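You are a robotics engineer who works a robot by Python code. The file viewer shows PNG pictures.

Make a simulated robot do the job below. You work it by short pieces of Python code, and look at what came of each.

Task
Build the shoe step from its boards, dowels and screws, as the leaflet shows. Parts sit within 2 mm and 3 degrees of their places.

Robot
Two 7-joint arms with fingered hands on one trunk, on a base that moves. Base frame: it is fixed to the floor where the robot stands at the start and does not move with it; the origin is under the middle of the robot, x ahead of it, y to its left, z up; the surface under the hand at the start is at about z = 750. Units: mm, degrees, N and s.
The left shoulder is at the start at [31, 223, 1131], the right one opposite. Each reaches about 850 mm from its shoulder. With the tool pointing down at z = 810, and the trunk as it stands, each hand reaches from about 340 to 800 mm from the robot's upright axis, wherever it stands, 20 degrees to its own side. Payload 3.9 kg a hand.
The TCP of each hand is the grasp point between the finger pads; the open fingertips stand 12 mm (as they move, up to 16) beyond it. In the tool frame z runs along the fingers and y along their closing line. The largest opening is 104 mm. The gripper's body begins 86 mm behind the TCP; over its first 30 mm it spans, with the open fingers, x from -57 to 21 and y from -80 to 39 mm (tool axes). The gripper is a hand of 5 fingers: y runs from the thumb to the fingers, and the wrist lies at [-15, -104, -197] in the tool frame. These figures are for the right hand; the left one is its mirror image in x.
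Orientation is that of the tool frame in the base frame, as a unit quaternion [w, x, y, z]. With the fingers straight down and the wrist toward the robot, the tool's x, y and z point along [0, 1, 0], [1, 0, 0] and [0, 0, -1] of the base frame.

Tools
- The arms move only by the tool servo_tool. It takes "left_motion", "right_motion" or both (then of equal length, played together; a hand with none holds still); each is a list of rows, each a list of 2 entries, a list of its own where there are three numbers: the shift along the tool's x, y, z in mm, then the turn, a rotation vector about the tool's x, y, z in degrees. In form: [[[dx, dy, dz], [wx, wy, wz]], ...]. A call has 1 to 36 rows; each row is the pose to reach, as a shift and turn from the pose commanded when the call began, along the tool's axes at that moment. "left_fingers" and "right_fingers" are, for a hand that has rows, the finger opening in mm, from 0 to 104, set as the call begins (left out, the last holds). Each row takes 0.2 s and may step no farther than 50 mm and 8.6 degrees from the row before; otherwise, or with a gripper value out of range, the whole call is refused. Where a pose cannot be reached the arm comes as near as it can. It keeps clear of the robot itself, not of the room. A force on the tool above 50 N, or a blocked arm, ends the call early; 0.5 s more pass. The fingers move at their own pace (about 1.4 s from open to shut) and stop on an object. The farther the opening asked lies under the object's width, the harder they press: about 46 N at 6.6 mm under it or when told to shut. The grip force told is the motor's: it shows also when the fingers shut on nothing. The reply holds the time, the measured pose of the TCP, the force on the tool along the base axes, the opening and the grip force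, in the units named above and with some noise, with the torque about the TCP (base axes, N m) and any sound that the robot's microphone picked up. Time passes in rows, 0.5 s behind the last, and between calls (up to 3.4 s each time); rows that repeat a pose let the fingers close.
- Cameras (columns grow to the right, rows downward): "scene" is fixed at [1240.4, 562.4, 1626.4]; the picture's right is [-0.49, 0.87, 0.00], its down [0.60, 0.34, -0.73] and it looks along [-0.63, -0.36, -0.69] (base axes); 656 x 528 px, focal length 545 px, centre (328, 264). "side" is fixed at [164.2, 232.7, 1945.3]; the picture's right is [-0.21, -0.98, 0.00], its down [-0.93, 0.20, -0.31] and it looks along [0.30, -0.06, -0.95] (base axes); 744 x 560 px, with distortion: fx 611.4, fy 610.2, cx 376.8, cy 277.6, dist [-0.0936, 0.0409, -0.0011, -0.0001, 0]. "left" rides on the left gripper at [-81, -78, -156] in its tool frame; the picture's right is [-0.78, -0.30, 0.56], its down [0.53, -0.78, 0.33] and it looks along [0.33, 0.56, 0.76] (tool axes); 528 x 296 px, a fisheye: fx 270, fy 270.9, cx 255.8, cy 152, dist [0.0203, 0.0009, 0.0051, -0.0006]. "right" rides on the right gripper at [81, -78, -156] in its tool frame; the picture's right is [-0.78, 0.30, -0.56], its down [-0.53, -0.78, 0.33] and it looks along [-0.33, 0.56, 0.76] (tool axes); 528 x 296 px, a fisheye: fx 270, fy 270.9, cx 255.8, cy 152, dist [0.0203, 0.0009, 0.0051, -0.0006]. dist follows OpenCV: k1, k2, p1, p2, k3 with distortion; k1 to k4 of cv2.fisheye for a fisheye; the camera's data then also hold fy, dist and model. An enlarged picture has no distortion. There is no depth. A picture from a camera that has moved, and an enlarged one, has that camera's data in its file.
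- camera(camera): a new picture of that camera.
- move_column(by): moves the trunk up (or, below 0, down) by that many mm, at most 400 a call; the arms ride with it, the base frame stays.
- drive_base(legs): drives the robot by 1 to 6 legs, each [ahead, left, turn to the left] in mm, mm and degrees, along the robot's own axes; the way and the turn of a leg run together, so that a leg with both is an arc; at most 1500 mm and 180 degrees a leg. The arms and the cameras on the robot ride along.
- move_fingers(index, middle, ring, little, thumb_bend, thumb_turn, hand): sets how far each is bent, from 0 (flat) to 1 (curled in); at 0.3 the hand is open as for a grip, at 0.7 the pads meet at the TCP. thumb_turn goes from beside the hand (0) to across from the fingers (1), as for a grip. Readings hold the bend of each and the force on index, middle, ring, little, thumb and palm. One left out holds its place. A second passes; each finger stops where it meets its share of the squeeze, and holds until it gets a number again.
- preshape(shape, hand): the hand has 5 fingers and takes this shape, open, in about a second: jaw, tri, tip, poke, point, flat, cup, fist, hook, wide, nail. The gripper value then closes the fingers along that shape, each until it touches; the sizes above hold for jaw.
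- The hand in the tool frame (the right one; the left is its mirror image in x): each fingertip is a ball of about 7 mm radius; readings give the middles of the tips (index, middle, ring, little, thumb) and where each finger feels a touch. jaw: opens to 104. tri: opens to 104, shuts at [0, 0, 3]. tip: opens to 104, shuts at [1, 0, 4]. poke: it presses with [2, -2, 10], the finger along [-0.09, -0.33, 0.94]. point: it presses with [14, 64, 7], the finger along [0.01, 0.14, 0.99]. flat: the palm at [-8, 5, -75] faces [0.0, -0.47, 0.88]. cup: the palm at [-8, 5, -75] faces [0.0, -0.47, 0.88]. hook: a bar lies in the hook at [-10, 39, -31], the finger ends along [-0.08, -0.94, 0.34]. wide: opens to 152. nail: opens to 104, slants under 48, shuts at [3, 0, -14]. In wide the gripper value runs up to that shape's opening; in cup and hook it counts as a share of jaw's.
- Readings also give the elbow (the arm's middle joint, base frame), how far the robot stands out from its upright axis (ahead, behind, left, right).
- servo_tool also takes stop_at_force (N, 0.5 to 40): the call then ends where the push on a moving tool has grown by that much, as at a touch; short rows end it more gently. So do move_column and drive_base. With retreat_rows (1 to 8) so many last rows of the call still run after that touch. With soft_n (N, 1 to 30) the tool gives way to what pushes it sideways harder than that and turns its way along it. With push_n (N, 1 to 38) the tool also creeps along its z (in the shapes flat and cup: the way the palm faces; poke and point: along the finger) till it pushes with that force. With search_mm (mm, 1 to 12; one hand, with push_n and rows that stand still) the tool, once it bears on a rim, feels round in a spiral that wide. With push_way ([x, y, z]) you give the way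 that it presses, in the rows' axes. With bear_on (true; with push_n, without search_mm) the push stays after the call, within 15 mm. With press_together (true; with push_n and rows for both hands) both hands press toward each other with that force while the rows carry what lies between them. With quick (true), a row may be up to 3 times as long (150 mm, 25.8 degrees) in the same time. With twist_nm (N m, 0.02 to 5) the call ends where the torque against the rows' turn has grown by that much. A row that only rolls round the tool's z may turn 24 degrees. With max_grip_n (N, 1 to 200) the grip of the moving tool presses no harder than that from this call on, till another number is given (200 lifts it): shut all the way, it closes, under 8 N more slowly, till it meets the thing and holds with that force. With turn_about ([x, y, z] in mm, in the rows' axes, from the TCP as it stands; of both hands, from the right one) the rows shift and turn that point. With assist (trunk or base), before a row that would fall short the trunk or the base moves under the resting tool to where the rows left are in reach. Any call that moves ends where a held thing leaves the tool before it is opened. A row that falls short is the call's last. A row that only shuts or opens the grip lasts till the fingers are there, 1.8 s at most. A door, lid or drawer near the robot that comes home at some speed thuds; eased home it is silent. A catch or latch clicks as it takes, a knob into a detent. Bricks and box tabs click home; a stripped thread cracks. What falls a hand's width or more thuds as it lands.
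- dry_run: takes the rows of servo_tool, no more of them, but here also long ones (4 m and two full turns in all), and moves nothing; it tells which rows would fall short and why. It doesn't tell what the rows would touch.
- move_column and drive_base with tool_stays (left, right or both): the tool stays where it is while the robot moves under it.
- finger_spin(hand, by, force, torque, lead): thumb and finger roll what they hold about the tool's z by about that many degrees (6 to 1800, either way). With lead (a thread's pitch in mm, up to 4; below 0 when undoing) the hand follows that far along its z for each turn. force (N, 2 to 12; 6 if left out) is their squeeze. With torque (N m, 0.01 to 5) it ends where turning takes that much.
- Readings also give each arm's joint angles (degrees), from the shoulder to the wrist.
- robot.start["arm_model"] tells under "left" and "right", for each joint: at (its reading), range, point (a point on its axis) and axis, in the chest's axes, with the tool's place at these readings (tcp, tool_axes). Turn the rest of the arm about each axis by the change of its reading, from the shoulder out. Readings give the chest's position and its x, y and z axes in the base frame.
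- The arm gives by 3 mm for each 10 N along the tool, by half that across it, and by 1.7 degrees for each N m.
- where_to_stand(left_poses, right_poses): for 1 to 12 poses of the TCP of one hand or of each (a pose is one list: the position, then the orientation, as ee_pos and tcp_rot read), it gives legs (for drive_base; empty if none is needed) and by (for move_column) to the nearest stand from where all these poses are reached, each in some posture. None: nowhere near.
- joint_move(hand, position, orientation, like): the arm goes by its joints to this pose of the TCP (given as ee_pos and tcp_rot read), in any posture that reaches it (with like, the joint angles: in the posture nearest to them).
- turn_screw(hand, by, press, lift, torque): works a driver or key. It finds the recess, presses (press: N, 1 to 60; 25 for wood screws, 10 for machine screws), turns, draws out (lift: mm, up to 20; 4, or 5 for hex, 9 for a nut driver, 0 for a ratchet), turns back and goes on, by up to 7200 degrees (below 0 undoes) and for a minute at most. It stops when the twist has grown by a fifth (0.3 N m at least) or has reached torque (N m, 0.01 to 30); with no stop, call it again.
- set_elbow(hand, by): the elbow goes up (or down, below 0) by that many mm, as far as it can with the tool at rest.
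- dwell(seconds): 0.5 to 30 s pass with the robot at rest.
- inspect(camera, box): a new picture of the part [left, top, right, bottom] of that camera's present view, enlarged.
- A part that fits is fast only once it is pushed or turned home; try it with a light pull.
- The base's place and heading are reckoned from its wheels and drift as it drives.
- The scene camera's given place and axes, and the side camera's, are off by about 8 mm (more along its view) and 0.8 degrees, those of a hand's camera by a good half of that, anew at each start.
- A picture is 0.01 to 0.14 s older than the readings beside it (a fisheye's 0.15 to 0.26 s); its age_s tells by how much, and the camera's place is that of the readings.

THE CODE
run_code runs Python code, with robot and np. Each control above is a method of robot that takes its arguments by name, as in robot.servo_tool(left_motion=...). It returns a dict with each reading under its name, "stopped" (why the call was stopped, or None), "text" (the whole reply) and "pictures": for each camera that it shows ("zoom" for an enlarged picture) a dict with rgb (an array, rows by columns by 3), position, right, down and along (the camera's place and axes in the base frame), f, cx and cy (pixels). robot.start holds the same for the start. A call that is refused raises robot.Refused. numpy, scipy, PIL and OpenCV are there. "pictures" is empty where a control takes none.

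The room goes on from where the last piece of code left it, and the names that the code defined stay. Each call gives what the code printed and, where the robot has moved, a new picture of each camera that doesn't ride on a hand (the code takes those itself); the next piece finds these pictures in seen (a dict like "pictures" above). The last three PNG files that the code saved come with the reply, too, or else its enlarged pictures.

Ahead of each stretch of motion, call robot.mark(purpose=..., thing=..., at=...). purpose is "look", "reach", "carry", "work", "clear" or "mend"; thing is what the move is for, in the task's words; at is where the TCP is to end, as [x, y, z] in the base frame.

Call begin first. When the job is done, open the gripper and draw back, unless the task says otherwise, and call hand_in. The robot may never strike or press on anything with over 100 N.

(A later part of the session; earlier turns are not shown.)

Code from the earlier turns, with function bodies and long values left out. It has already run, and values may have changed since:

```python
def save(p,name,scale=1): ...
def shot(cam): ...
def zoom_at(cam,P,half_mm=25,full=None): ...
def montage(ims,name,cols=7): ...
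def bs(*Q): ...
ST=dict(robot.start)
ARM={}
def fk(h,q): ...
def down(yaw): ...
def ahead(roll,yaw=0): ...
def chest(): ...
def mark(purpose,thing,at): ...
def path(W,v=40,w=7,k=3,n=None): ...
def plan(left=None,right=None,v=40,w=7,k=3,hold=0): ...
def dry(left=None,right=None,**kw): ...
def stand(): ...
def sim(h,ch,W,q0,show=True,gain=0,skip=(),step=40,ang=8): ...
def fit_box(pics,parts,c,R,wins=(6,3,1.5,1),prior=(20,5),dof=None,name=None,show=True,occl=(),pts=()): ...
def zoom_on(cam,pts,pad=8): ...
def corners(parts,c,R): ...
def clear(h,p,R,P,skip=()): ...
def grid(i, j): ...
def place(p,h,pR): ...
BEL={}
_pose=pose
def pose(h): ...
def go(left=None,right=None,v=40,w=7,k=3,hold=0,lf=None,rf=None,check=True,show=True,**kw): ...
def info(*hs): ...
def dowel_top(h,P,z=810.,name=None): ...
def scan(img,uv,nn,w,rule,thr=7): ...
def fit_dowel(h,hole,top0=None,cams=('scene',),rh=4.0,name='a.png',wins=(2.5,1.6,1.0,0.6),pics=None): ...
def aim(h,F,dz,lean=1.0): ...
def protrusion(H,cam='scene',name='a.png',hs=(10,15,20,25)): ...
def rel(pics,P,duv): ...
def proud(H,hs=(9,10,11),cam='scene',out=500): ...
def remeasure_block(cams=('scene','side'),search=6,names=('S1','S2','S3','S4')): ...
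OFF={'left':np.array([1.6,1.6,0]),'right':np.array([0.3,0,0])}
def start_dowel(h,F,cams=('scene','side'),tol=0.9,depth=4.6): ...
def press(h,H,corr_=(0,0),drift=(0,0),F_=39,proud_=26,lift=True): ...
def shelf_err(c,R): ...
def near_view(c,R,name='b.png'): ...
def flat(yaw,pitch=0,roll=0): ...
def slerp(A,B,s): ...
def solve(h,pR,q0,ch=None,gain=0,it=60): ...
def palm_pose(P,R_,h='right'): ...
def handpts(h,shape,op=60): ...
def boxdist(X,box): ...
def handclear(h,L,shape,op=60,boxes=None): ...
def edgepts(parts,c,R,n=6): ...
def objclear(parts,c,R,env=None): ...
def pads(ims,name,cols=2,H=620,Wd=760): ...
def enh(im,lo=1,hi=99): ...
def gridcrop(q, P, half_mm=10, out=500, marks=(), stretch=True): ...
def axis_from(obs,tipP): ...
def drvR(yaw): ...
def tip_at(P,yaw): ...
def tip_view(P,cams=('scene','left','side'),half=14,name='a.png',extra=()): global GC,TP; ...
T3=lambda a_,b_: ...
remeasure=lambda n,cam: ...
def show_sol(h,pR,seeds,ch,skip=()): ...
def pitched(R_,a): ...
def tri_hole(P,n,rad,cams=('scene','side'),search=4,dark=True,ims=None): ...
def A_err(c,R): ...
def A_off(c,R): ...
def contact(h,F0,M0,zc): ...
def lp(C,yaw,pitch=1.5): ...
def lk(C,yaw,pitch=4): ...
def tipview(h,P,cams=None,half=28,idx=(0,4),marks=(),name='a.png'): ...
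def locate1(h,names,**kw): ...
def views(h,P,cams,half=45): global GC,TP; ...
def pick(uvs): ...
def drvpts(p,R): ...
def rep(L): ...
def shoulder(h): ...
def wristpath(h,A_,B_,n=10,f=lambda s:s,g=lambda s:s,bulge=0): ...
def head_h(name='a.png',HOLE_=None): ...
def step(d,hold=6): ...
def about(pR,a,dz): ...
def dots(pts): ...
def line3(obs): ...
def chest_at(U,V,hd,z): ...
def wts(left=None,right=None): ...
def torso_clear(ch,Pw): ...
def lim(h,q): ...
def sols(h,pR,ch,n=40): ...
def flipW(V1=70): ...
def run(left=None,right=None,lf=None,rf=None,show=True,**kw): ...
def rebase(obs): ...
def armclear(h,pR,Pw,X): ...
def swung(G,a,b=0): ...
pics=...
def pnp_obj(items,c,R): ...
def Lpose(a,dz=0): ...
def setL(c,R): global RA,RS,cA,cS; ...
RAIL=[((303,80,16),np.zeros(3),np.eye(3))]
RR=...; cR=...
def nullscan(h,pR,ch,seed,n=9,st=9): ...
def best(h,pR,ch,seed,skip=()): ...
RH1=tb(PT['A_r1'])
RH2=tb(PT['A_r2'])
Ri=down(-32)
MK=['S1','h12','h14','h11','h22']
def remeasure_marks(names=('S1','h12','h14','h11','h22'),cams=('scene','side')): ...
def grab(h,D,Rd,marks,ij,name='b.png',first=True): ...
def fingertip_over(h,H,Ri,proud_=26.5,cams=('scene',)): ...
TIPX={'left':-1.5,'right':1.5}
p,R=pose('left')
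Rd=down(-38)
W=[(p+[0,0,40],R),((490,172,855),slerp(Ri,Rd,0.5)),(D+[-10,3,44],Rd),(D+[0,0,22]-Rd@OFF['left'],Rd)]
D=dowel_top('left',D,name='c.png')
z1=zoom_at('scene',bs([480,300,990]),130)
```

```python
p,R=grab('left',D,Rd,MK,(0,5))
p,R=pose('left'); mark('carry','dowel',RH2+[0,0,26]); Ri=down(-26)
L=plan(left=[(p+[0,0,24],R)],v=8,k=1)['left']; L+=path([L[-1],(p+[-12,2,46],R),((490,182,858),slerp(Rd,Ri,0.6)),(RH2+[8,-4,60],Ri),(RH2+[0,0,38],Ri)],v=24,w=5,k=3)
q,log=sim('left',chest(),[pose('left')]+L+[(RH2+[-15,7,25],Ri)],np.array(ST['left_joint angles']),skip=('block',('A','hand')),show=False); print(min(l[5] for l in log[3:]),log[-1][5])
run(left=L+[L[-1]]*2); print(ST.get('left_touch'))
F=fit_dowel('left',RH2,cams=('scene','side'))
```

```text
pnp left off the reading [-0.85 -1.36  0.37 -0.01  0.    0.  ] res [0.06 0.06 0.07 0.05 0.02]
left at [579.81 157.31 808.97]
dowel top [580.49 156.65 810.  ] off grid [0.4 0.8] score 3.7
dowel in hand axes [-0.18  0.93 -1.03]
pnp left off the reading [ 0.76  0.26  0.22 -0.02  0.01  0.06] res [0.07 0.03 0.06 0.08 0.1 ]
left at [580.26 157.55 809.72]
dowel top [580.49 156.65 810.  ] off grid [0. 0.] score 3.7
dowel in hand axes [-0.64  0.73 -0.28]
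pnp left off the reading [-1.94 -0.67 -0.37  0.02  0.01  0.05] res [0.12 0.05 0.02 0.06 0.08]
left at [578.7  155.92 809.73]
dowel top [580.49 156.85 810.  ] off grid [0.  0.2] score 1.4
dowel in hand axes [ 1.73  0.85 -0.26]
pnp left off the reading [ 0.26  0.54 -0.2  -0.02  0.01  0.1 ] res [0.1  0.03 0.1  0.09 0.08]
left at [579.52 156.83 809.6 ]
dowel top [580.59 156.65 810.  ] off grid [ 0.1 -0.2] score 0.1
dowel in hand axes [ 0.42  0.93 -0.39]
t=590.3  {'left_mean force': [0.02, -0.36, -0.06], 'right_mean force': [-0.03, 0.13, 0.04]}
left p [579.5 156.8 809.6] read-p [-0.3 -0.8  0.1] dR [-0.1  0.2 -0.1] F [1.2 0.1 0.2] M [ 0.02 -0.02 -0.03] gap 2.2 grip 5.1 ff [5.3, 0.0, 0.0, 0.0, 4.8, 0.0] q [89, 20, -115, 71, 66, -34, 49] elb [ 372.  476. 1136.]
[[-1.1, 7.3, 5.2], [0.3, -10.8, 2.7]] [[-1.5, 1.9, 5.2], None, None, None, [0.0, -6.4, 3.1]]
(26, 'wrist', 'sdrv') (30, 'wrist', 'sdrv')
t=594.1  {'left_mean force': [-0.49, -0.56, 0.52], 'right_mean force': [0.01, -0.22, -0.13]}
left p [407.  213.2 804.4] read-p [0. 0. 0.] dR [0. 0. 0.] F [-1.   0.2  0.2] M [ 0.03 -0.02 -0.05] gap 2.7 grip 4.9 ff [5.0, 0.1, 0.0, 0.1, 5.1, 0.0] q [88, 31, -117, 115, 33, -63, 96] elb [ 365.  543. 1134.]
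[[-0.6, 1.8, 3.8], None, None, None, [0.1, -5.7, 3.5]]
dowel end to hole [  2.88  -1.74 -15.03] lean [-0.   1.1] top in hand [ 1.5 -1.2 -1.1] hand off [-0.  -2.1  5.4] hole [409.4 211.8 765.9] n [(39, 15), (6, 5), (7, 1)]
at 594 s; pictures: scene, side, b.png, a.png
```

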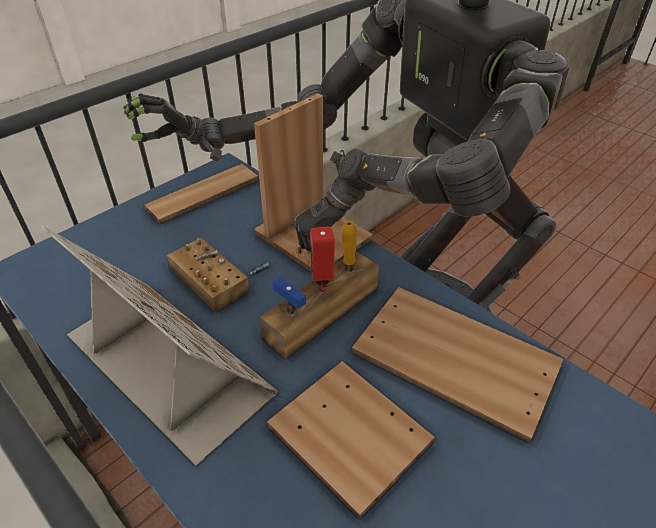

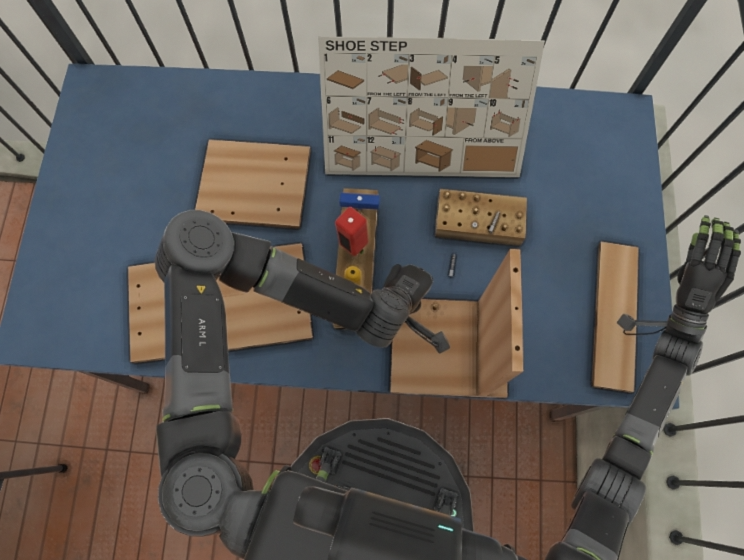

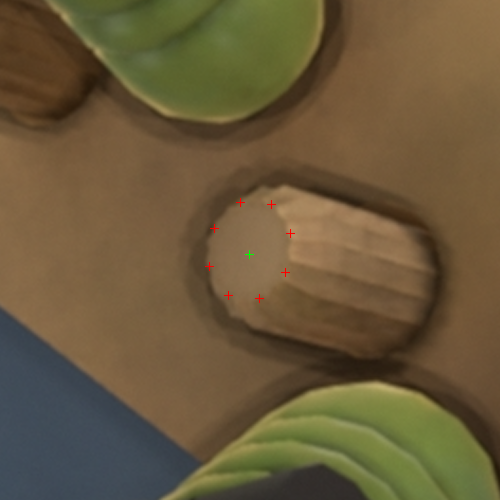

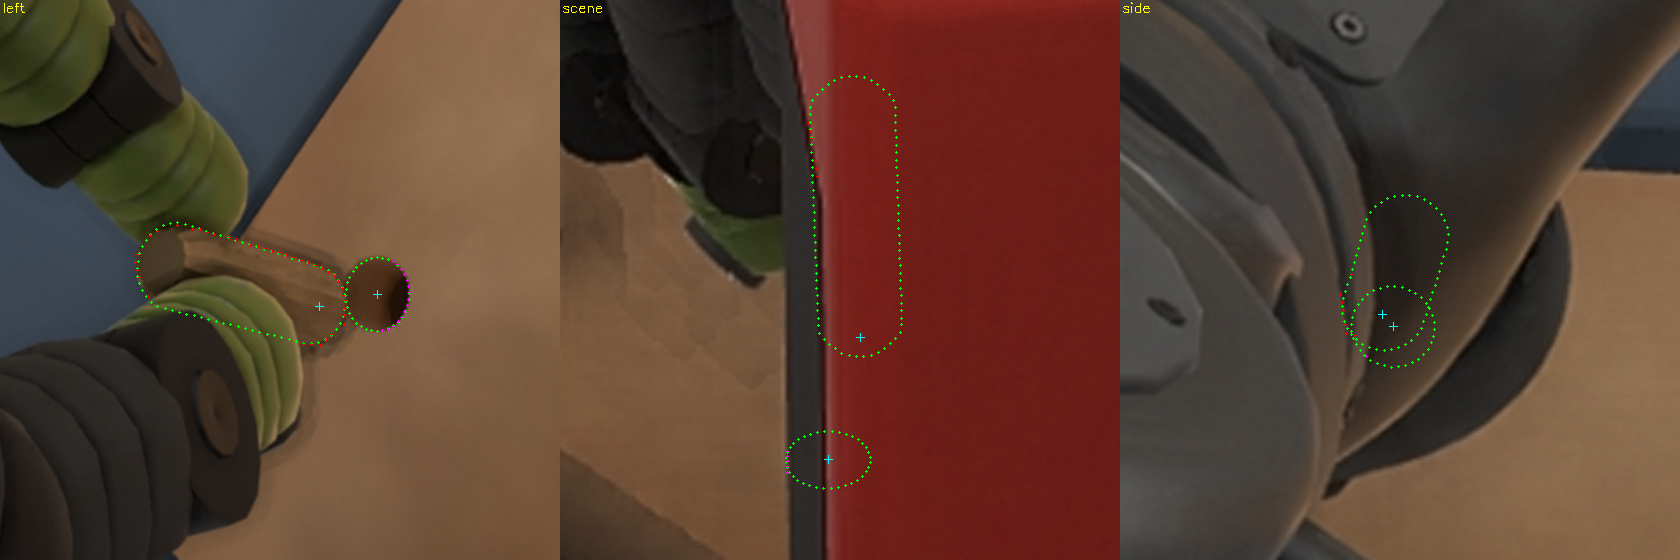

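```python
F=fit_dowel('left',RH2,cams=(),name=None)
mark('work','dowel',RH2+[0,0,26])
go(left=[aim('left',F,2.5,lean=0.6)],v=2.5,w=1.6,k=1,hold=2,show=False)
F=fit_dowel('left',RH2,cams=()); info('left')
```

```text
dowel end to hole [ 0.22 -2.96 -9.42] lean [0.2 1. ] top in hand [ 1.6 -1.2 -0.8] hand off [ 0.2 -0.1  0.1] hole [407.2 212.6 765.9] n [(36, 15)]
dowel end to hole [ 0.61  1.41 -2.78] lean [0.2 0.7] top in hand [ 1.3  0.3 -2.3] hand off [-0.2  0.1 -0.1] hole [408.9 211.9 765.9] n [(38, 11)]
left p [407.5 210.4 797.6] read-p [ 0.1 -1.3 -1.1] dR [ 0.  -0.2  0. ] F [0.3 0.3 0.3] M [-0.01 -0.    0.01] gap 2.7 grip 5.1 ff [5.0, 0.0, 0.0, 0.0, 5.0, 0.1] q [87, 31, -117, 114, 31, -62, 96] elb [ 364.  539. 1127.]
at 595 s; pictures: scene, side, a.png
```

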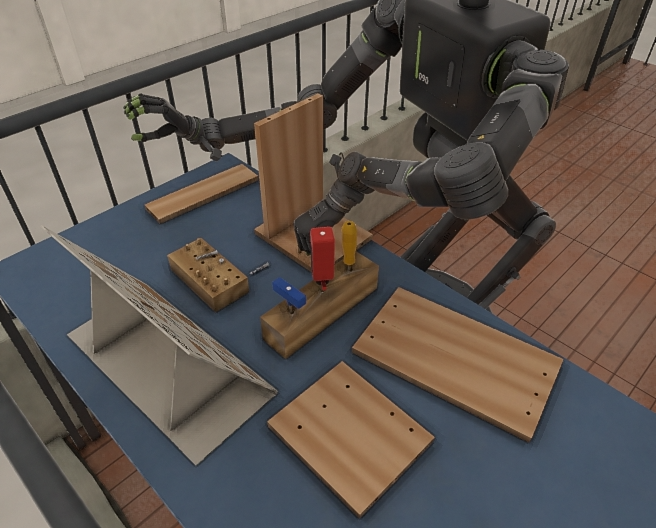

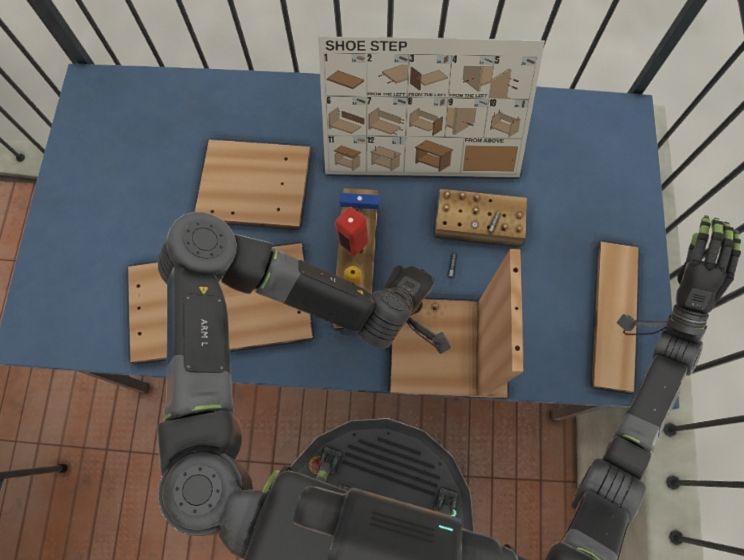

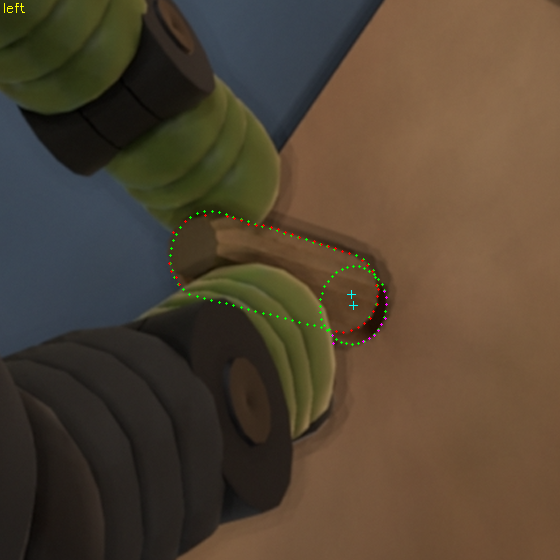

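```python
def put_in(h,F,depth=5.0):
    p,R=_pose(h); BEL[h]=(p,R); d=F['d']
    r=go(**{h:[(p+np.r_[d[:2]*0.9,min(0,d[2]+1.5)],R),(p+np.r_[d[:2]*0.9,d[2]-depth-1.5],R)]},v=2,k=1,stop_at_force=2.5,show=False)
    ins=(p[2]-_pose(h)[0][2])+d[2]; print('went in by %.1f'%ins,np.array(ST[h+'_fingertips'])[[0,4]].tolist(),ST.get(h+'_touch'),r['stopped'] is not None); return ins
ins=put_in('left',F)
F2=fit_dowel('left',RH2,cams=(),top0=F['top']+np.r_[F['d'][:2],F['d'][2]-ins],name='b.png')
```

```text
went in by 2.3 [[-1.3, 6.6, 5.5], [-1.1, -11.8, 3.1]] [[-1.0, 2.2, 5.3], None, None, None, [-0.3, -5.6, 3.4]] True
dowel end to hole [0.04 0.05 2.38] lean [ 2.  -0.4] top in hand [ 0.2 -1.8 -2.1] hand off [ 0. -0.  0.] hole [408.  212.2 765.9] n [(33, 0)]
at 597 s; pictures: scene, side, b.png
```

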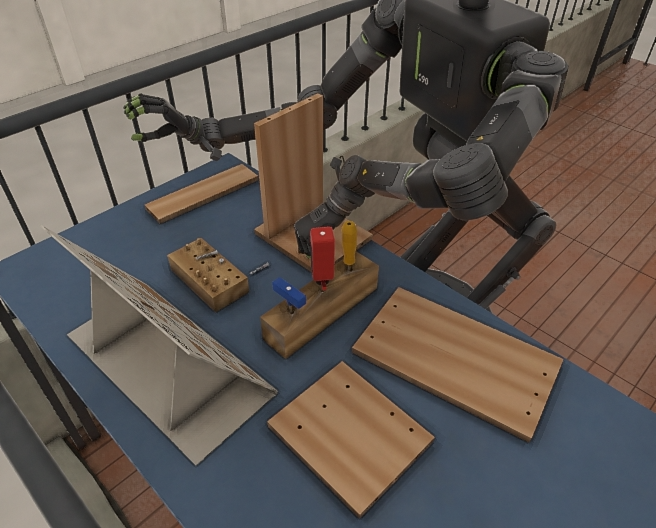

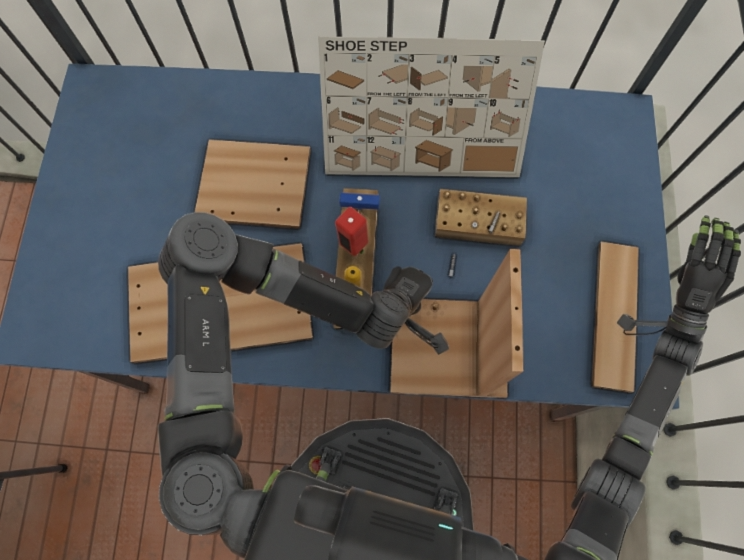

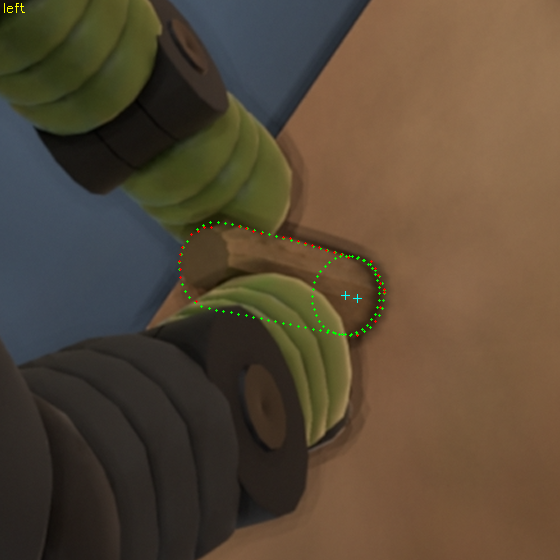

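```python
fingertip_over('left',RH2,Ri,27,cams=())
p,R=pose('left'); pm,_=_pose('left')
q=place(zoom_at('left',bs(RH2+[0,0,27]),20),'left',(p,R))
Dt=dowel_top('left',RH2+[0,0,27],z=RH2[2]+27,name='b.png'); print(R.T@(Dt-p))
```

```text
t=600.2  {'left_mean force': [-0.24, 0.15, 0.43], 'right_mean force': [0.04, 0.01, 0.05]}
left p [393.4 221.  808.9] read-p [-0.3  0.6 -1.5] dR [-0.3 -0.2  0. ] F [ 0.3 -0.2  0.3] M [-0.02  0.    0.  ] gap 17.4 grip 0.1 ff [0.0, 0.0, 0.0, 0.1, 0.0, 0.0] q [88, 33, -117, 119, 30, -66, 98] elb [ 364.  552. 1131.]
[0.4, 16.0, 4.2]
dowel top [406.5  209.55 792.9 ] off grid [-1.5 -2.6] score -4.4
[-4.49 16.79 16.  ]
at 600 s; pictures: scene, side, a.png, b.png
```

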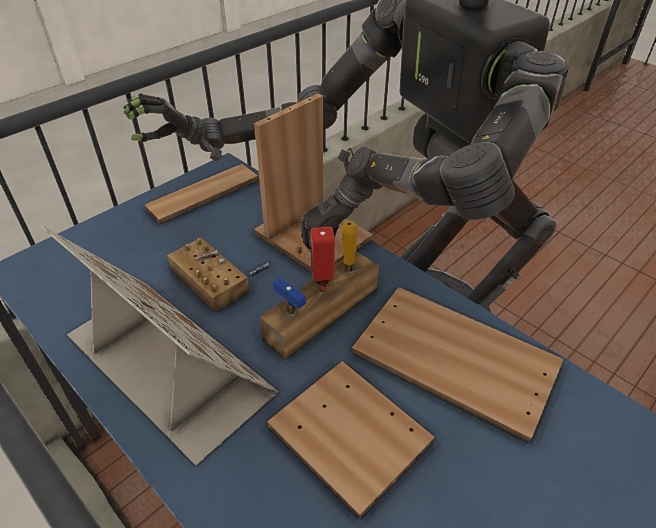

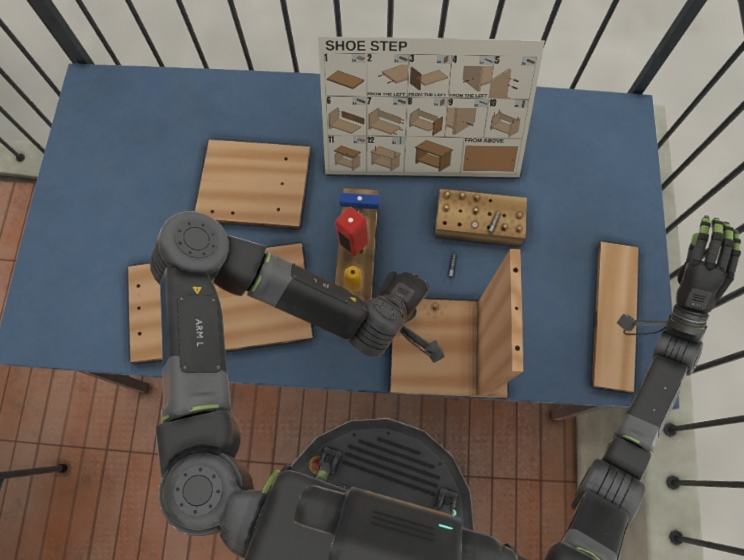

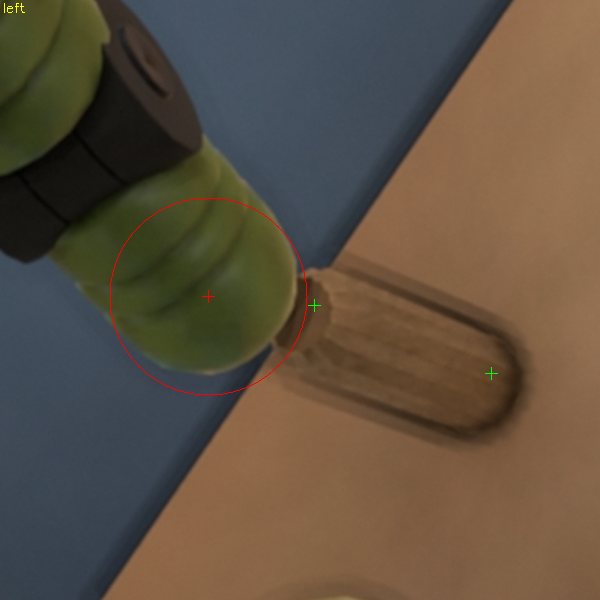

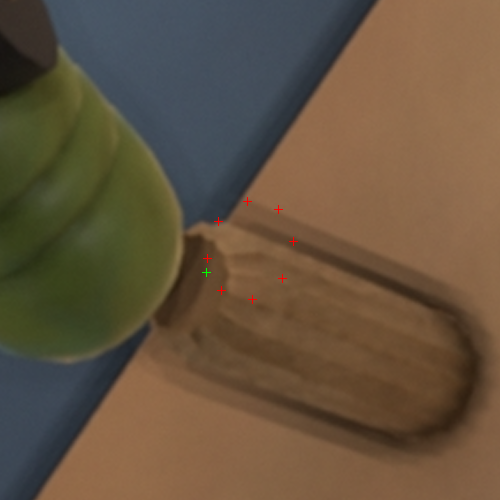

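```python
r=press('left',RH2,corr_=(Ri@np.array([0.2,-1.3,0]))[:2],F_=28,proud_=14); print(ST['reply'].get('left_touch'))
BEL.pop('left',None); tipview('left',RH2+[0,0,19],('left',),half=24,idx=(0,),marks=[RH2,RH2+[0,0,19]])
```

```text
t=603.1 STOPPED: stopped in row 12 (left hand): the force on the tool changed by as much as was asked; the commanded pose now lies on the row's line, as far along as the tool got {'stopped in row 12 (left hand)': "the force on the tool changed by as much as was asked; the commanded pose now lies on the row's line, as far along as the tool got"}
left p [396.5 218.  794.9] read-p [-0.3  0.6 -1.5] dR [-0.3 -0.2  0. ] F [-0.9 -0.6  0.1] M [ 0.05  0.   -0.03] gap 18.6 grip 0.0 ff [0.0, 0.0, 0.0, 0.0, 0.0, 0.0] q [85, 33, -117, 118, 26, -66, 99] elb [ 362.  549. 1118.]
dowel proud by about 15.5
None
at 603 s; pictures: scene, side, a.png
```

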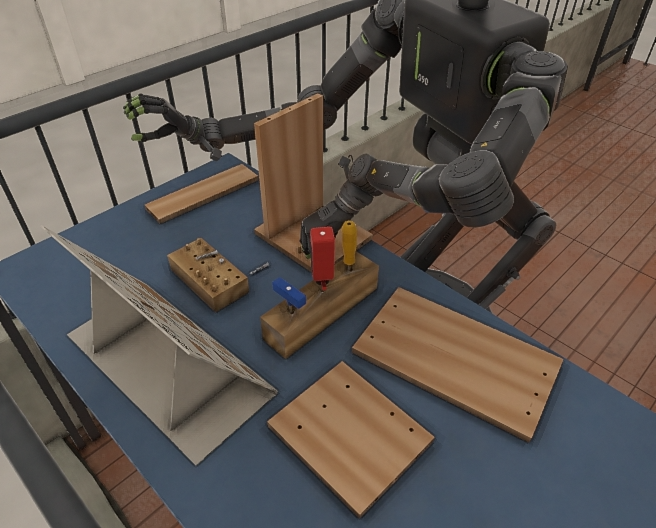

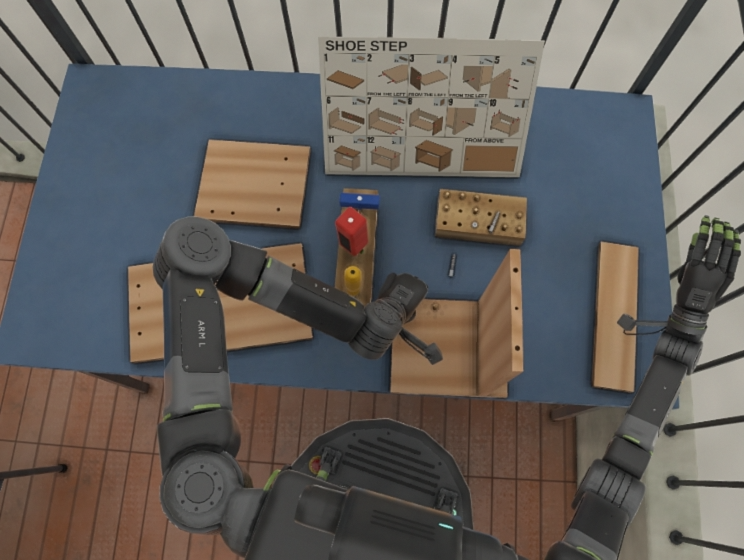

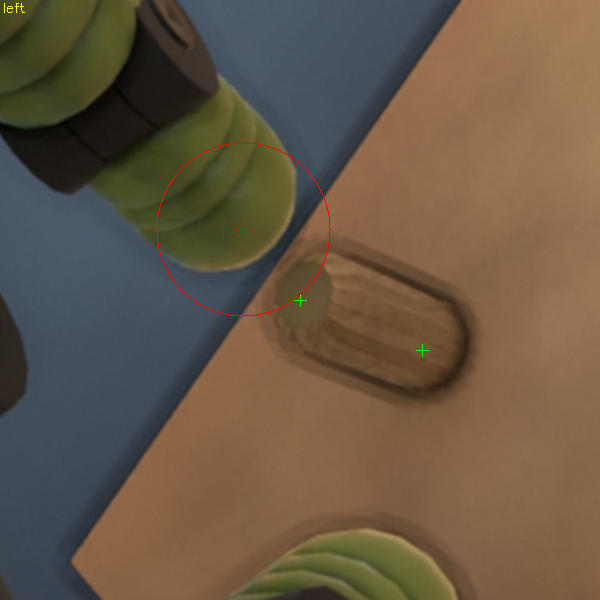

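```python
best_=None
for wd in(78,79,80):
    for ln in(303,303.5,304):
        Pp=[((ln,wd,16),np.zeros(3),np.eye(3))]; pics=pics if (wd,ln)!=(78,303) else [zoom_on(k,corners(RAIL,cR,RR)) for k in ('side','scene')]
        if ln==303.5: print(wd,end=' '); c_,R_=fit_box(pics,Pp,cR,RR,wins=(3,1.5),dof=[1,1,0,0,0,1])
RAIL=[((303.5,79,16),np.zeros(3),np.eye(3))]
yawR=np.degrees(np.arctan2(RR[1,0],RR[0,0])); Rp=down(yawR-90); pp=np.r_[cR[:2],763.8]+Rp@np.array([4,0,0.]); print(pp,yawR)
pr,Rr=pose('right')
W1=[((480,-250,930),slerp(Rr,Rp,0.45)),(pp+[8,-4,85],slerp(Rr,Rp,0.9)),(pp+[0,0,45],Rp)]
q1,log=sim('right',chest(),[pose('right')]+W1+[(pp,Rp)],np.array(ST['right_joint angles']),skip=('rail',)); dry(right=W1+[(pp,Rp)])
Rh=ahead(90,1.0); ph=(RH1+RH2)/2+[-3,0,19+151.7+4+10]
W2=[(pp+[0,0,60],Rp),((420,-150,1060),Rp),((415,-30,1135),down(-88)),((412,150,1140),slerp(down(-88),Rh,0.1)),((408,192,1110),slerp(down(-88),Rh,0.45)),((405,192,1030),slerp(down(-88),Rh,0.85)),(ph+[0,0,30],Rh),(ph,Rh)]
q2,log=sim('right',chest(),[(pp,Rp)]+W2,q1,skip=('rail',),gain=0.05); print([torso_clear(chest(),l[3]) for l in log][-12:])
```

```text
78 fit c [ 419.3  -199.78  758.  ] axes [[0.9959, -0.0909, 0.0], [0.0909, 0.9959, 0.0], [0.0, 0.0, 1.0]] n/med [(247, 0.4), (247, 0.46)]
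79 fit c [ 419.26 -200.19  758.  ] axes [[0.9959, -0.0909, 0.0], [0.0909, 0.9959, 0.0], [0.0, 0.0, 1.0]] n/med [(246, 0.25), (248, 0.39)]
80 fit c [ 419.24 -200.19  758.  ] axes [[0.9959, -0.0905, 0.0], [0.0905, 0.9959, 0.0], [0.0, 0.0, 1.0]] n/med [(248, 0.31), (253, 0.4)]
[ 423.28 -200.56  763.8 ] -5.184947933580481
  [ 480. -250.  930.] [ 28 -20  28  95 -38 -19  19] err 0.0 elbow [100.  97. 889.] clear (22, 'fore', 'shelf')
  [ 431. -205.  849.] [ 41 -20  23  83 -64 -79  51] err 0.0 elbow [155.  83. 930.] clear (-18, 'fore', 'shelf')
  [ 423. -201.  809.] [ 45 -18  28  73 -64 -85  57] err 0.0 elbow [171.  68. 943.] clear (-19, 'fore', 'shelf')
  [ 423. -201.  764.] [ 43 -17  29  68 -63 -80  62] err 0.0 elbow [162.  64. 933.] clear (-12, 'fore', 'shelf')
dry 21 rows: ['every row is in reach']
  [ 423. -201.  824.] [ 42  -7  10  74 -48 -98  62] err 0.0 elbow [152.  14. 924.] clear (29, 'elbow', 'shelf')
  [ 420. -150. 1060.] [  66  -20   17   82  -72 -112   39] err 11.1 elbow [ 231.   64. 1039.] clear (-62, 'elbow', 'shelf')
  [ 415.  -30. 1135.] [  58  -20   -7   96  -64 -112   37] err 120.6 elbow [ 214.   77. 1006.] clear (-59, 'elbow', 'shelf')
  [ 412.  150. 1140.] [  44  -20  -36  110  -50 -112   69] err 185.7 elbow [167.  99. 945.] clear (-41, 'fore', 'shelf')
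  [ 408.  192. 1110.] [  38  -20  -48  115  -52 -112   96] err 162.6 elbow [140. 110. 922.] clear (14, 'elbow', 'shelf')
  [ 405.  192. 1030.] [  27  -12  -63  111  -65 -103  132] err 62.8 elbow [ 86.  84. 879.] clear (42, 'elbow', 'shelf')
  [405. 190. 981.] [ 23  -5 -68 103 -73 -95 156] err 0.0 elbow [ 58.  48. 861.] clear (57, 'hand', 'shelf')
  [405. 190. 951.] [ 22  -4 -69  99 -74 -95 161] err 0.0 elbow [ 49.  44. 858.] clear (57, 'hand', 'shelf')
[72, 64, 58, 53, 44, 36, 29, 19, 9, 3, 7, 2]
at 603 s; pictures: scene, side, 2043_zoom.png, 2045_zoom.png
```

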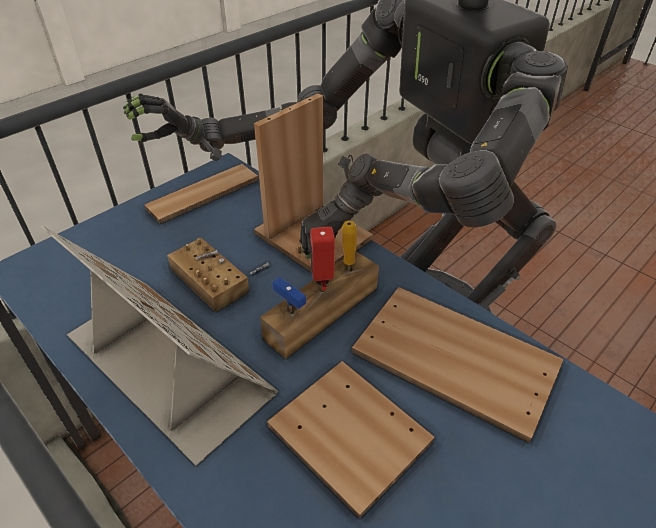

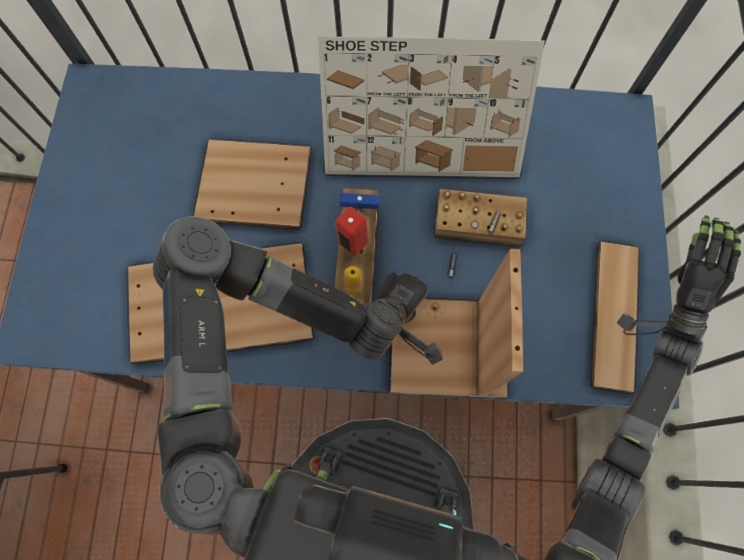

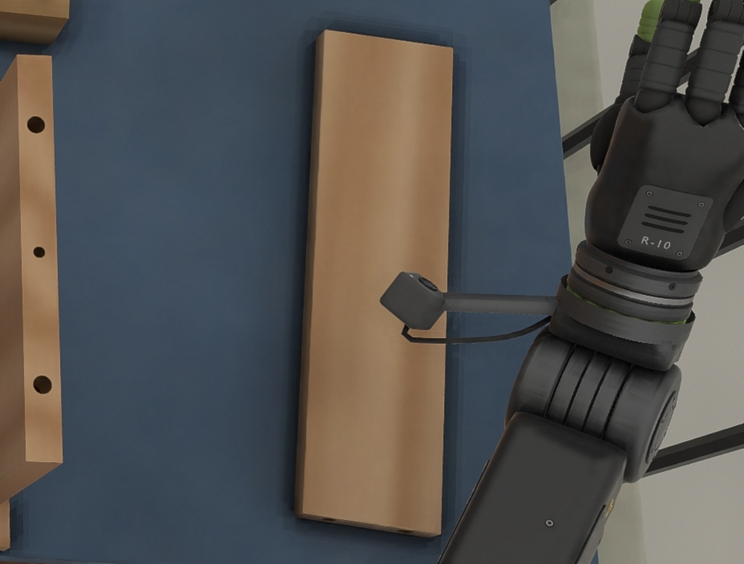

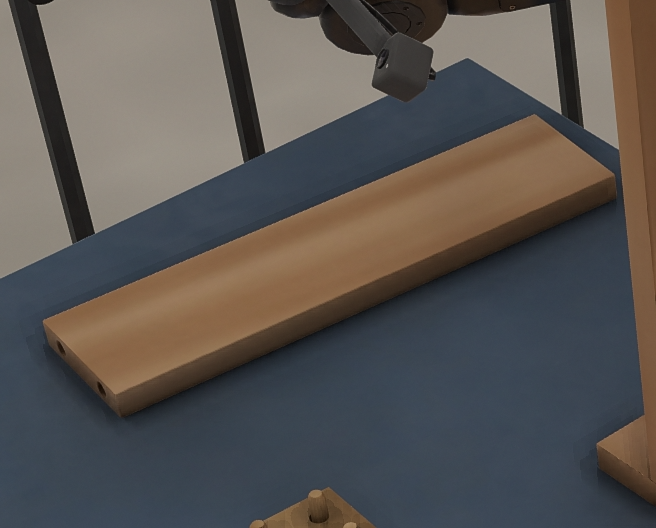

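```python
import inspect as _insp
save(shot('scene'),'a.png',1.5); save(shot('side'),'b.png',1.5)
```

```text
at 603 s; pictures: a.png, b.png
```

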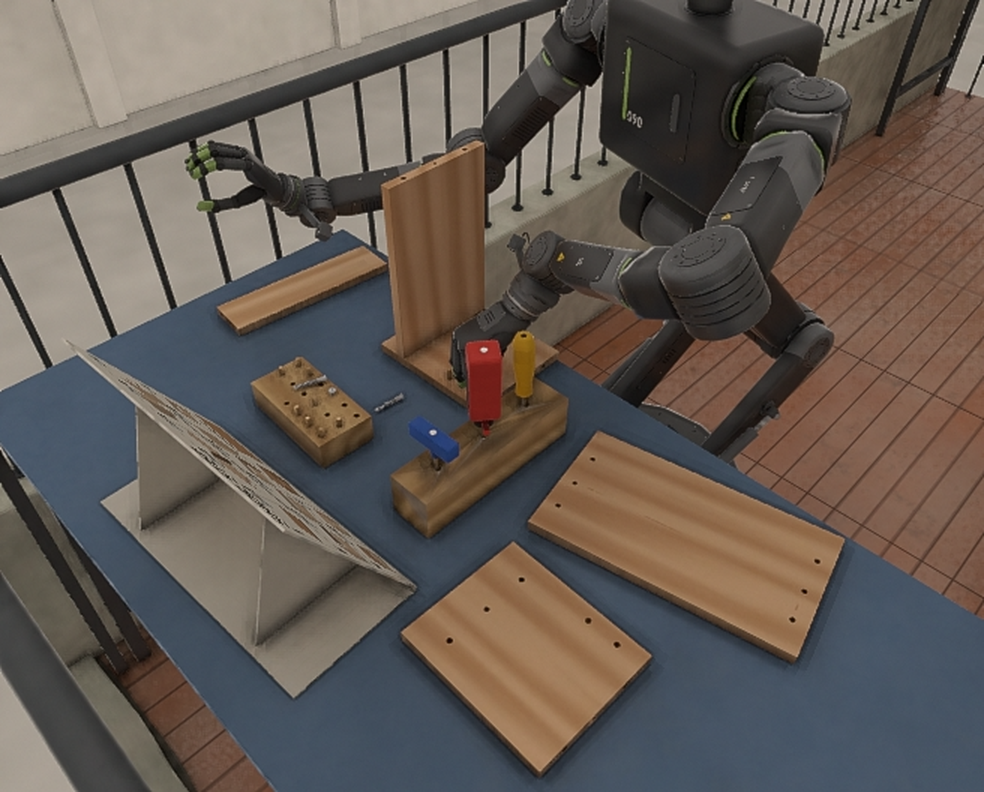

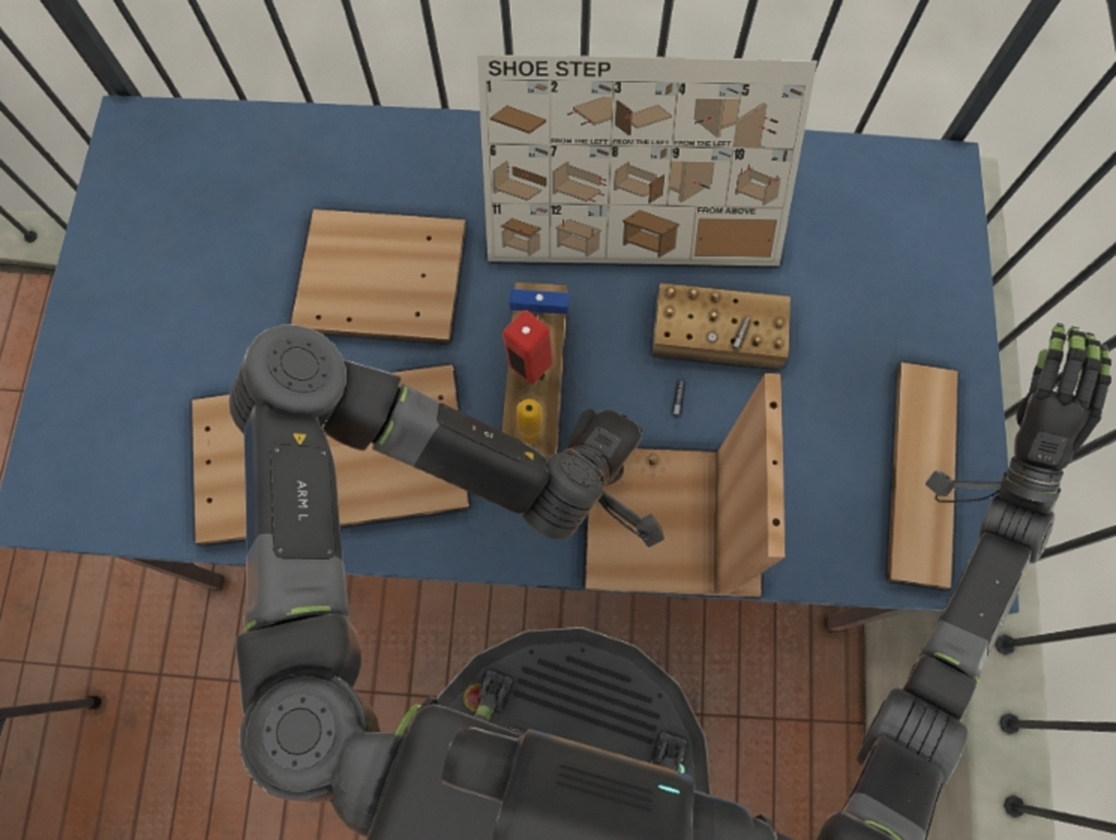

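```python
print(ARM['right']['rng'].tolist()); print(stand(), chest()[0].round(0), shoulder('right').round(0), shoulder('left').round(0))
print({k:v for k,v in ST.items() if 'stand' in k or 'out' in k})
print(pp, Rp.round(2))
ch=chest()
S_=sols('right',(pp,Rp),ch,60)
seen_=[]
for s in S_:
    for q in nullscan('right',(pp,Rp),ch,s,n=14,st=12):
        if any(np.abs(q-o).max()<14 for o in seen_): continue
        seen_.append(q)
rows=[]
for q in seen_:
    Pw=ch[0]+fk('right',q)[2]@ch[1].T
    rows.append((q[5]>0,q[2],q.round(0).astype(int).tolist(),lim('right',q),torso_clear(ch,Pw),clear('right',pp,Rp,Pw,('rail',)),Pw[3].round(0).tolist()))
for r in sorted(rows): print(r[2:])
```

```text
[[-66.0, 170.0], [-23.0, 147.0], [-147.0, 147.0], [2.0, 144.0], [-164.0, 164.0], [-115.0, 115.0], [-172.0, 172.0]]
(array([-35.61, 257.13]), np.float64(-15.365762892465726)) [ -50.  262. 1165.] [ -71.   37. 1163.] [  47.  467. 1163.]
{'stands out': [698.0, 380.0, 459.0, 470.0], "left joints allow a turn about the tool's z of": [60.0, -100.0], "right joints allow a turn about the tool's z of": [80.0, -200.0]}
[ 423.28 -200.56  763.8 ] [[ 1.   -0.09  0.  ]
 [-0.09 -1.    0.  ]
 [ 0.    0.   -1.  ]]
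([95, 22, -140, 68, 80, -69, 134], 7, 239, (52, 'hand', 'table'), [197.0, -152.0, 1161.0])
([85, 29, -116, 68, 63, -81, 130], 30, 252, (52, 'hand', 'table'), [170.0, -180.0, 1113.0])
([72, 32, -92, 68, 46, -91, 123], 24, 250, (52, 'hand', 'table'), [147.0, -186.0, 1061.0])
([59, 30, -68, 68, 28, -98, 113], 17, 232, (52, 'hand', 'table'), [129.0, -173.0, 1009.0])
([48, 23, -44, 68, 8, -102, 101], 12, 196, (52, 'hand', 'table'), [118.0, -137.0, 958.0])
([41, 12, -20, 68, -16, -101, 86], 14, 144, (52, 'hand', 'table'), [118.0, -78.0, 921.0])
([39, -2, 3, 68, -40, -94, 72], 20, 95, (48, 'fore', 'shelf'), [133.0, -6.0, 909.0])
([43, -17, 28, 68, -63, -81, 62], 6, 84, (-7, 'fore', 'shelf'), [160.0, 62.0, 932.0])
([93, 24, -134, 68, -105, 72, -47], 12, 244, (52, 'hand', 'table'), [190.0, -161.0, 1150.0])
([82, 31, -110, 68, -121, 83, -52], 31, 253, (52, 'hand', 'table'), [164.0, -184.0, 1101.0])
([69, 32, -86, 68, -138, 93, -59], 22, 247, (52, 'hand', 'table'), [142.0, -185.0, 1049.0])
([57, 29, -63, 68, -156, 99, -69], 8, 226, (52, 'hand', 'table'), [126.0, -167.0, 997.0])
([39, 3, -5, 68, 148, 97, -104], 15, 109, (52, 'hand', 'table'), [126.0, -32.0, 909.0])
([40, -12, 19, 68, 125, 86, -115], 11, 82, (11, 'fore', 'shelf'), [149.0, 40.0, 920.0])
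at 603 s; pictures: none, as the robot has not moved
```

```python
ch=chest()
Rh=ahead(90,1); Pl=np.array([404.5,190.2,925.])
print(Rh.round(2))
for U,V,hd in [(-60,400,-15),(-60,450,-25),(-100,450,-25),(-100,500,-25),(-100,550,-30),(-130,500,-15),(-130,550,-25),(-150,600,-30),(-80,500,-35)]:
    c2=chest_at(U,V,hd,1165)
    out=[]
    for seed in ([10,10,-20,90,100,50,-10],[10,10,-20,90,-60,-50,150]):
        b=best('right',(Pl,Rh),c2,np.array(seed,float),('rail',)); out.append(b)
    print((U,V,hd)); [print('   ',o) for o in out]
```

```text
[[-0.    0.02  1.  ]
 [ 0.   -1.    0.02]
 [ 1.    0.    0.  ]]
(-60, 400, -15)
    (67, 35, 90, (57, 'hand', 'shelf'), [18, 14, -54, 107, 114, 79, -14], [-18.0, 94.0, 856.0])
    (25, 13, 25, (57, 'hand', 'shelf'), [4, -1, -35, 107, -79, -58, 159], [-70.0, 190.0, 836.0])
(-60, 450, -25)
    (67, 37, 113, (57, 'hand', 'shelf'), [24, 14, -57, 102, 120, 71, -12], [-46.0, 128.0, 867.0])
    (24, 12, 52, (57, 'hand', 'shelf'), [12, 3, -41, 102, -69, -55, 159], [-77.0, 205.0, 842.0])
(-100, 450, -25)
    (67, 36, 155, (57, 'hand', 'shelf'), [37, 14, -67, 94, 128, 77, -5], [-31.0, 102.0, 901.0])
    (26, 13, 36, (57, 'hand', 'shelf'), [13, -5, -34, 94, -73, -48, 158], [-87.0, 243.0, 847.0])
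(-100, 500, -25)
    (67, 38, 146, (57, 'hand', 'shelf'), [28, 15, -52, 95, 124, 64, -10], [-67.0, 162.0, 880.0])
    (34, 17, 37, (57, 'hand', 'shelf'), [12, -5, -24, 95, -70, -39, 154], [-91.0, 293.0, 846.0])
(-100, 550, -30)
    (67, 37, 162, (57, 'hand', 'shelf'), [32, 15, -51, 90, 127, 56, -9], [-83.0, 201.0, 889.0])
    (32, 16, 73, (57, 'hand', 'shelf'), [19, 0, -28, 90, -62, -38, 156], [-92.0, 299.0, 854.0])
(-130, 500, -15)
    (67, 40, 161, (57, 'hand', 'shelf'), [25, 19, -44, 96, 124, 65, -10], [-63.0, 153.0, 878.0])
    (34, 17, 50, (57, 'hand', 'shelf'), [12, -3, -16, 96, -70, -40, 154], [-90.0, 285.0, 844.0])
(-130, 550, -25)
    (67, 37, 170, (57, 'hand', 'shelf'), [32, 16, -47, 87, 126, 56, -8], [-83.0, 200.0, 891.0])
    (30, 15, 40, (57, 'hand', 'shelf'), [18, -7, -16, 87, -67, -30, 151], [-89.0, 336.0, 855.0])
(-150, 600, -30)
    (67, 35, 176, (57, 'hand', 'shelf'), [39, 12, -48, 75, 127, 46, -4], [-95.0, 248.0, 910.0])
    (26, 13, 89, (57, 'hand', 'shelf'), [28, -4, -20, 75, -65, -28, 158], [-91.0, 342.0, 876.0])
(-80, 500, -35)
    (66, 33, 162, (57, 'hand', 'shelf'), [39, 13, -69, 91, 130, 67, -4], [-59.0, 144.0, 908.0])
    (24, 12, 65, (57, 'hand', 'shelf'), [19, -1, -41, 91, -65, -45, 159], [-90.0, 257.0, 854.0])
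at 603 s; pictures: none, as the robot has not moved
```

```python
pics=[zoom_on(k,corners(RAIL,cR,RR)) for k in('side','scene')]
c_,R_=fit_box(pics,RAIL,cR,RR,wins=(3,1.5,1),dof=[1,1,0,0,0,1],name='a.png')
print(cR,np.degrees(np.arctan2(R_[1,0],R_[0,0])))
info()
ch=chest(); q0=np.array(ST['right_joint angles'],float)
P0=pose('right'); print(P0[1].round(2))
W=[P0,(pp+[15,-25,110],slerp(P0[1],Rp,0.7)),(pp+[0,0,55],Rp),(pp,Rp)]
q1,log=sim('right',ch,W,q0,skip=('rail',))
for l in log: print(l[0].round(0),l[2].round(0).astype(int),l[3][3].round(0),int(l[4]),l[5],torso_clear(ch,l[3]))
```

```text
fit c [ 419.19 -200.2   758.  ] axes [[0.9958, -0.091, 0.0], [0.091, 0.9958, 0.0], [0.0, 0.0, 1.0]] n/med [(245, 0.24), (248, 0.36)]
[ 419.3 -200.2  758. ] -5.222935248089014
left p [396.3 218.6 793.4] read-p [0. 0. 0.] dR [0. 0. 0.] F [-0.9 -0.6  0.1] M [ 0.05  0.   -0.03] gap 18.6 grip 0.0 ff [0.0, 0.0, 0.0, 0.0, 0.0, 0.0] q [85, 33, -117, 118, 26, -66, 99] elb [ 362.  549. 1118.]
right p [ 524.7 -286.2  965.1] read-p [0. 0. 0.] dR [0. 0. 0.] F [ 0.   0.2 -0.1] M [-0.    0.04  0.02] gap 49.9 grip 0.1 ff [0.0, 0.1, 0.0, 0.0, 0.0, 0.0] q [33, 20, 4, 53, -12, 46, 21] elb [  67. -116.  907.]
[[ 0.23  0.04  0.97]
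 [ 0.96  0.17 -0.24]
 [-0.18  0.98  0.  ]]
  [ 438. -226.  874.] [ 29 -20  19  95 -59 -56  45] err 0.0 elbow [106.  98. 894.] clear (0, 'fore', 'shelf')
  [ 423. -201.  819.] [ 46 -19  29  74 -65 -86  55] err 0.0 elbow [174.  71. 947.] clear (-19, 'fore', 'shelf')
  [ 423. -201.  764.] [ 43 -18  29  68 -64 -80  61] err 0.0 elbow [163.  66. 934.] clear (-14, 'fore', 'shelf')
[ 517. -281.  957.] [ 28  16   7  63 -11  35  20] [ 50. -93. 887.] 12 (64, 'wrist', 'table') 139
[ 509. -275.  948.] [ 24  12  10  72 -10  24  17] [ 41. -66. 872.] 10 (72, 'wrist', 'table') 111
[ 501. -270.  940.] [ 22   6  14  79 -10  14  14] [ 39. -35. 862.] 9 (81, 'fore', 'table') 79
[ 493. -264.  932.] [ 21  -1  18  84 -11   6  10] [ 45.   2. 858.] 8 (88, 'fore', 'table') 45
[ 485. -259.  924.] [ 22  -8  22  89 -14  -2   7] [ 58.  41. 861.] 7 (77, 'fore', 'shelf') 13
[ 478. -253.  915.] [ 24 -16  28  92 -18  -8   4] [ 77.  81. 873.] 8 (46, 'fore', 'shelf') 2
[ 470. -248.  907.] [ 25 -20  28  95 -38 -15  21] [ 86. 101. 882.] 20 (28, 'fore', 'shelf') 5
[ 462. -242.  899.] [ 25 -20  25  96 -50 -26  34] [ 85. 101. 882.] 13 (20, 'fore', 'shelf') 4
[ 454. -237.  890.] [ 26 -20  22  96 -55 -37  40] [ 89. 101. 884.] 10 (13, 'fore', 'shelf') 8
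[ 446. -231.  882.] [ 27 -20  20  96 -57 -46  43] [ 97. 100. 888.] 9 (5, 'fore', 'shelf') 15
[ 438. -226.  874.] [ 29 -20  19  95 -59 -56  45] [106.  98. 894.] 9 (0, 'fore', 'shelf') 25
[ 435. -221.  863.] [ 32 -20  20  92 -61 -63  47] [119.  94. 902.] 7 (-6, 'fore', 'shelf') 38
[ 432. -216.  852.] [ 35 -20  21  88 -62 -70  49] [133.  90. 911.] 6 (-13, 'fore', 'shelf') 51
[ 429. -211.  841.] [ 39 -20  23  84 -63 -76  51] [147.  86. 922.] 5 (-13, 'fore', 'shelf') 66
[ 426. -206.  830.] [ 42 -20  26  79 -64 -81  53] [161.  80. 935.] 5 (-19, 'fore', 'shelf') 80
[ 423. -201.  819.] [ 46 -19  29  74 -65 -86  55] [174.  71. 947.] 5 (-16, 'fore', 'shelf') 94
[ 423. -201.  791.] [ 44 -18  29  71 -64 -83  58] [168.  69. 940.] 2 (-14, 'fore', 'shelf') 89
[ 423. -201.  764.] [ 43 -18  29  68 -64 -80  61] [163.  66. 934.] 3 (-10, 'fore', 'shelf') 85
at 603 s; pictures: a.png
```

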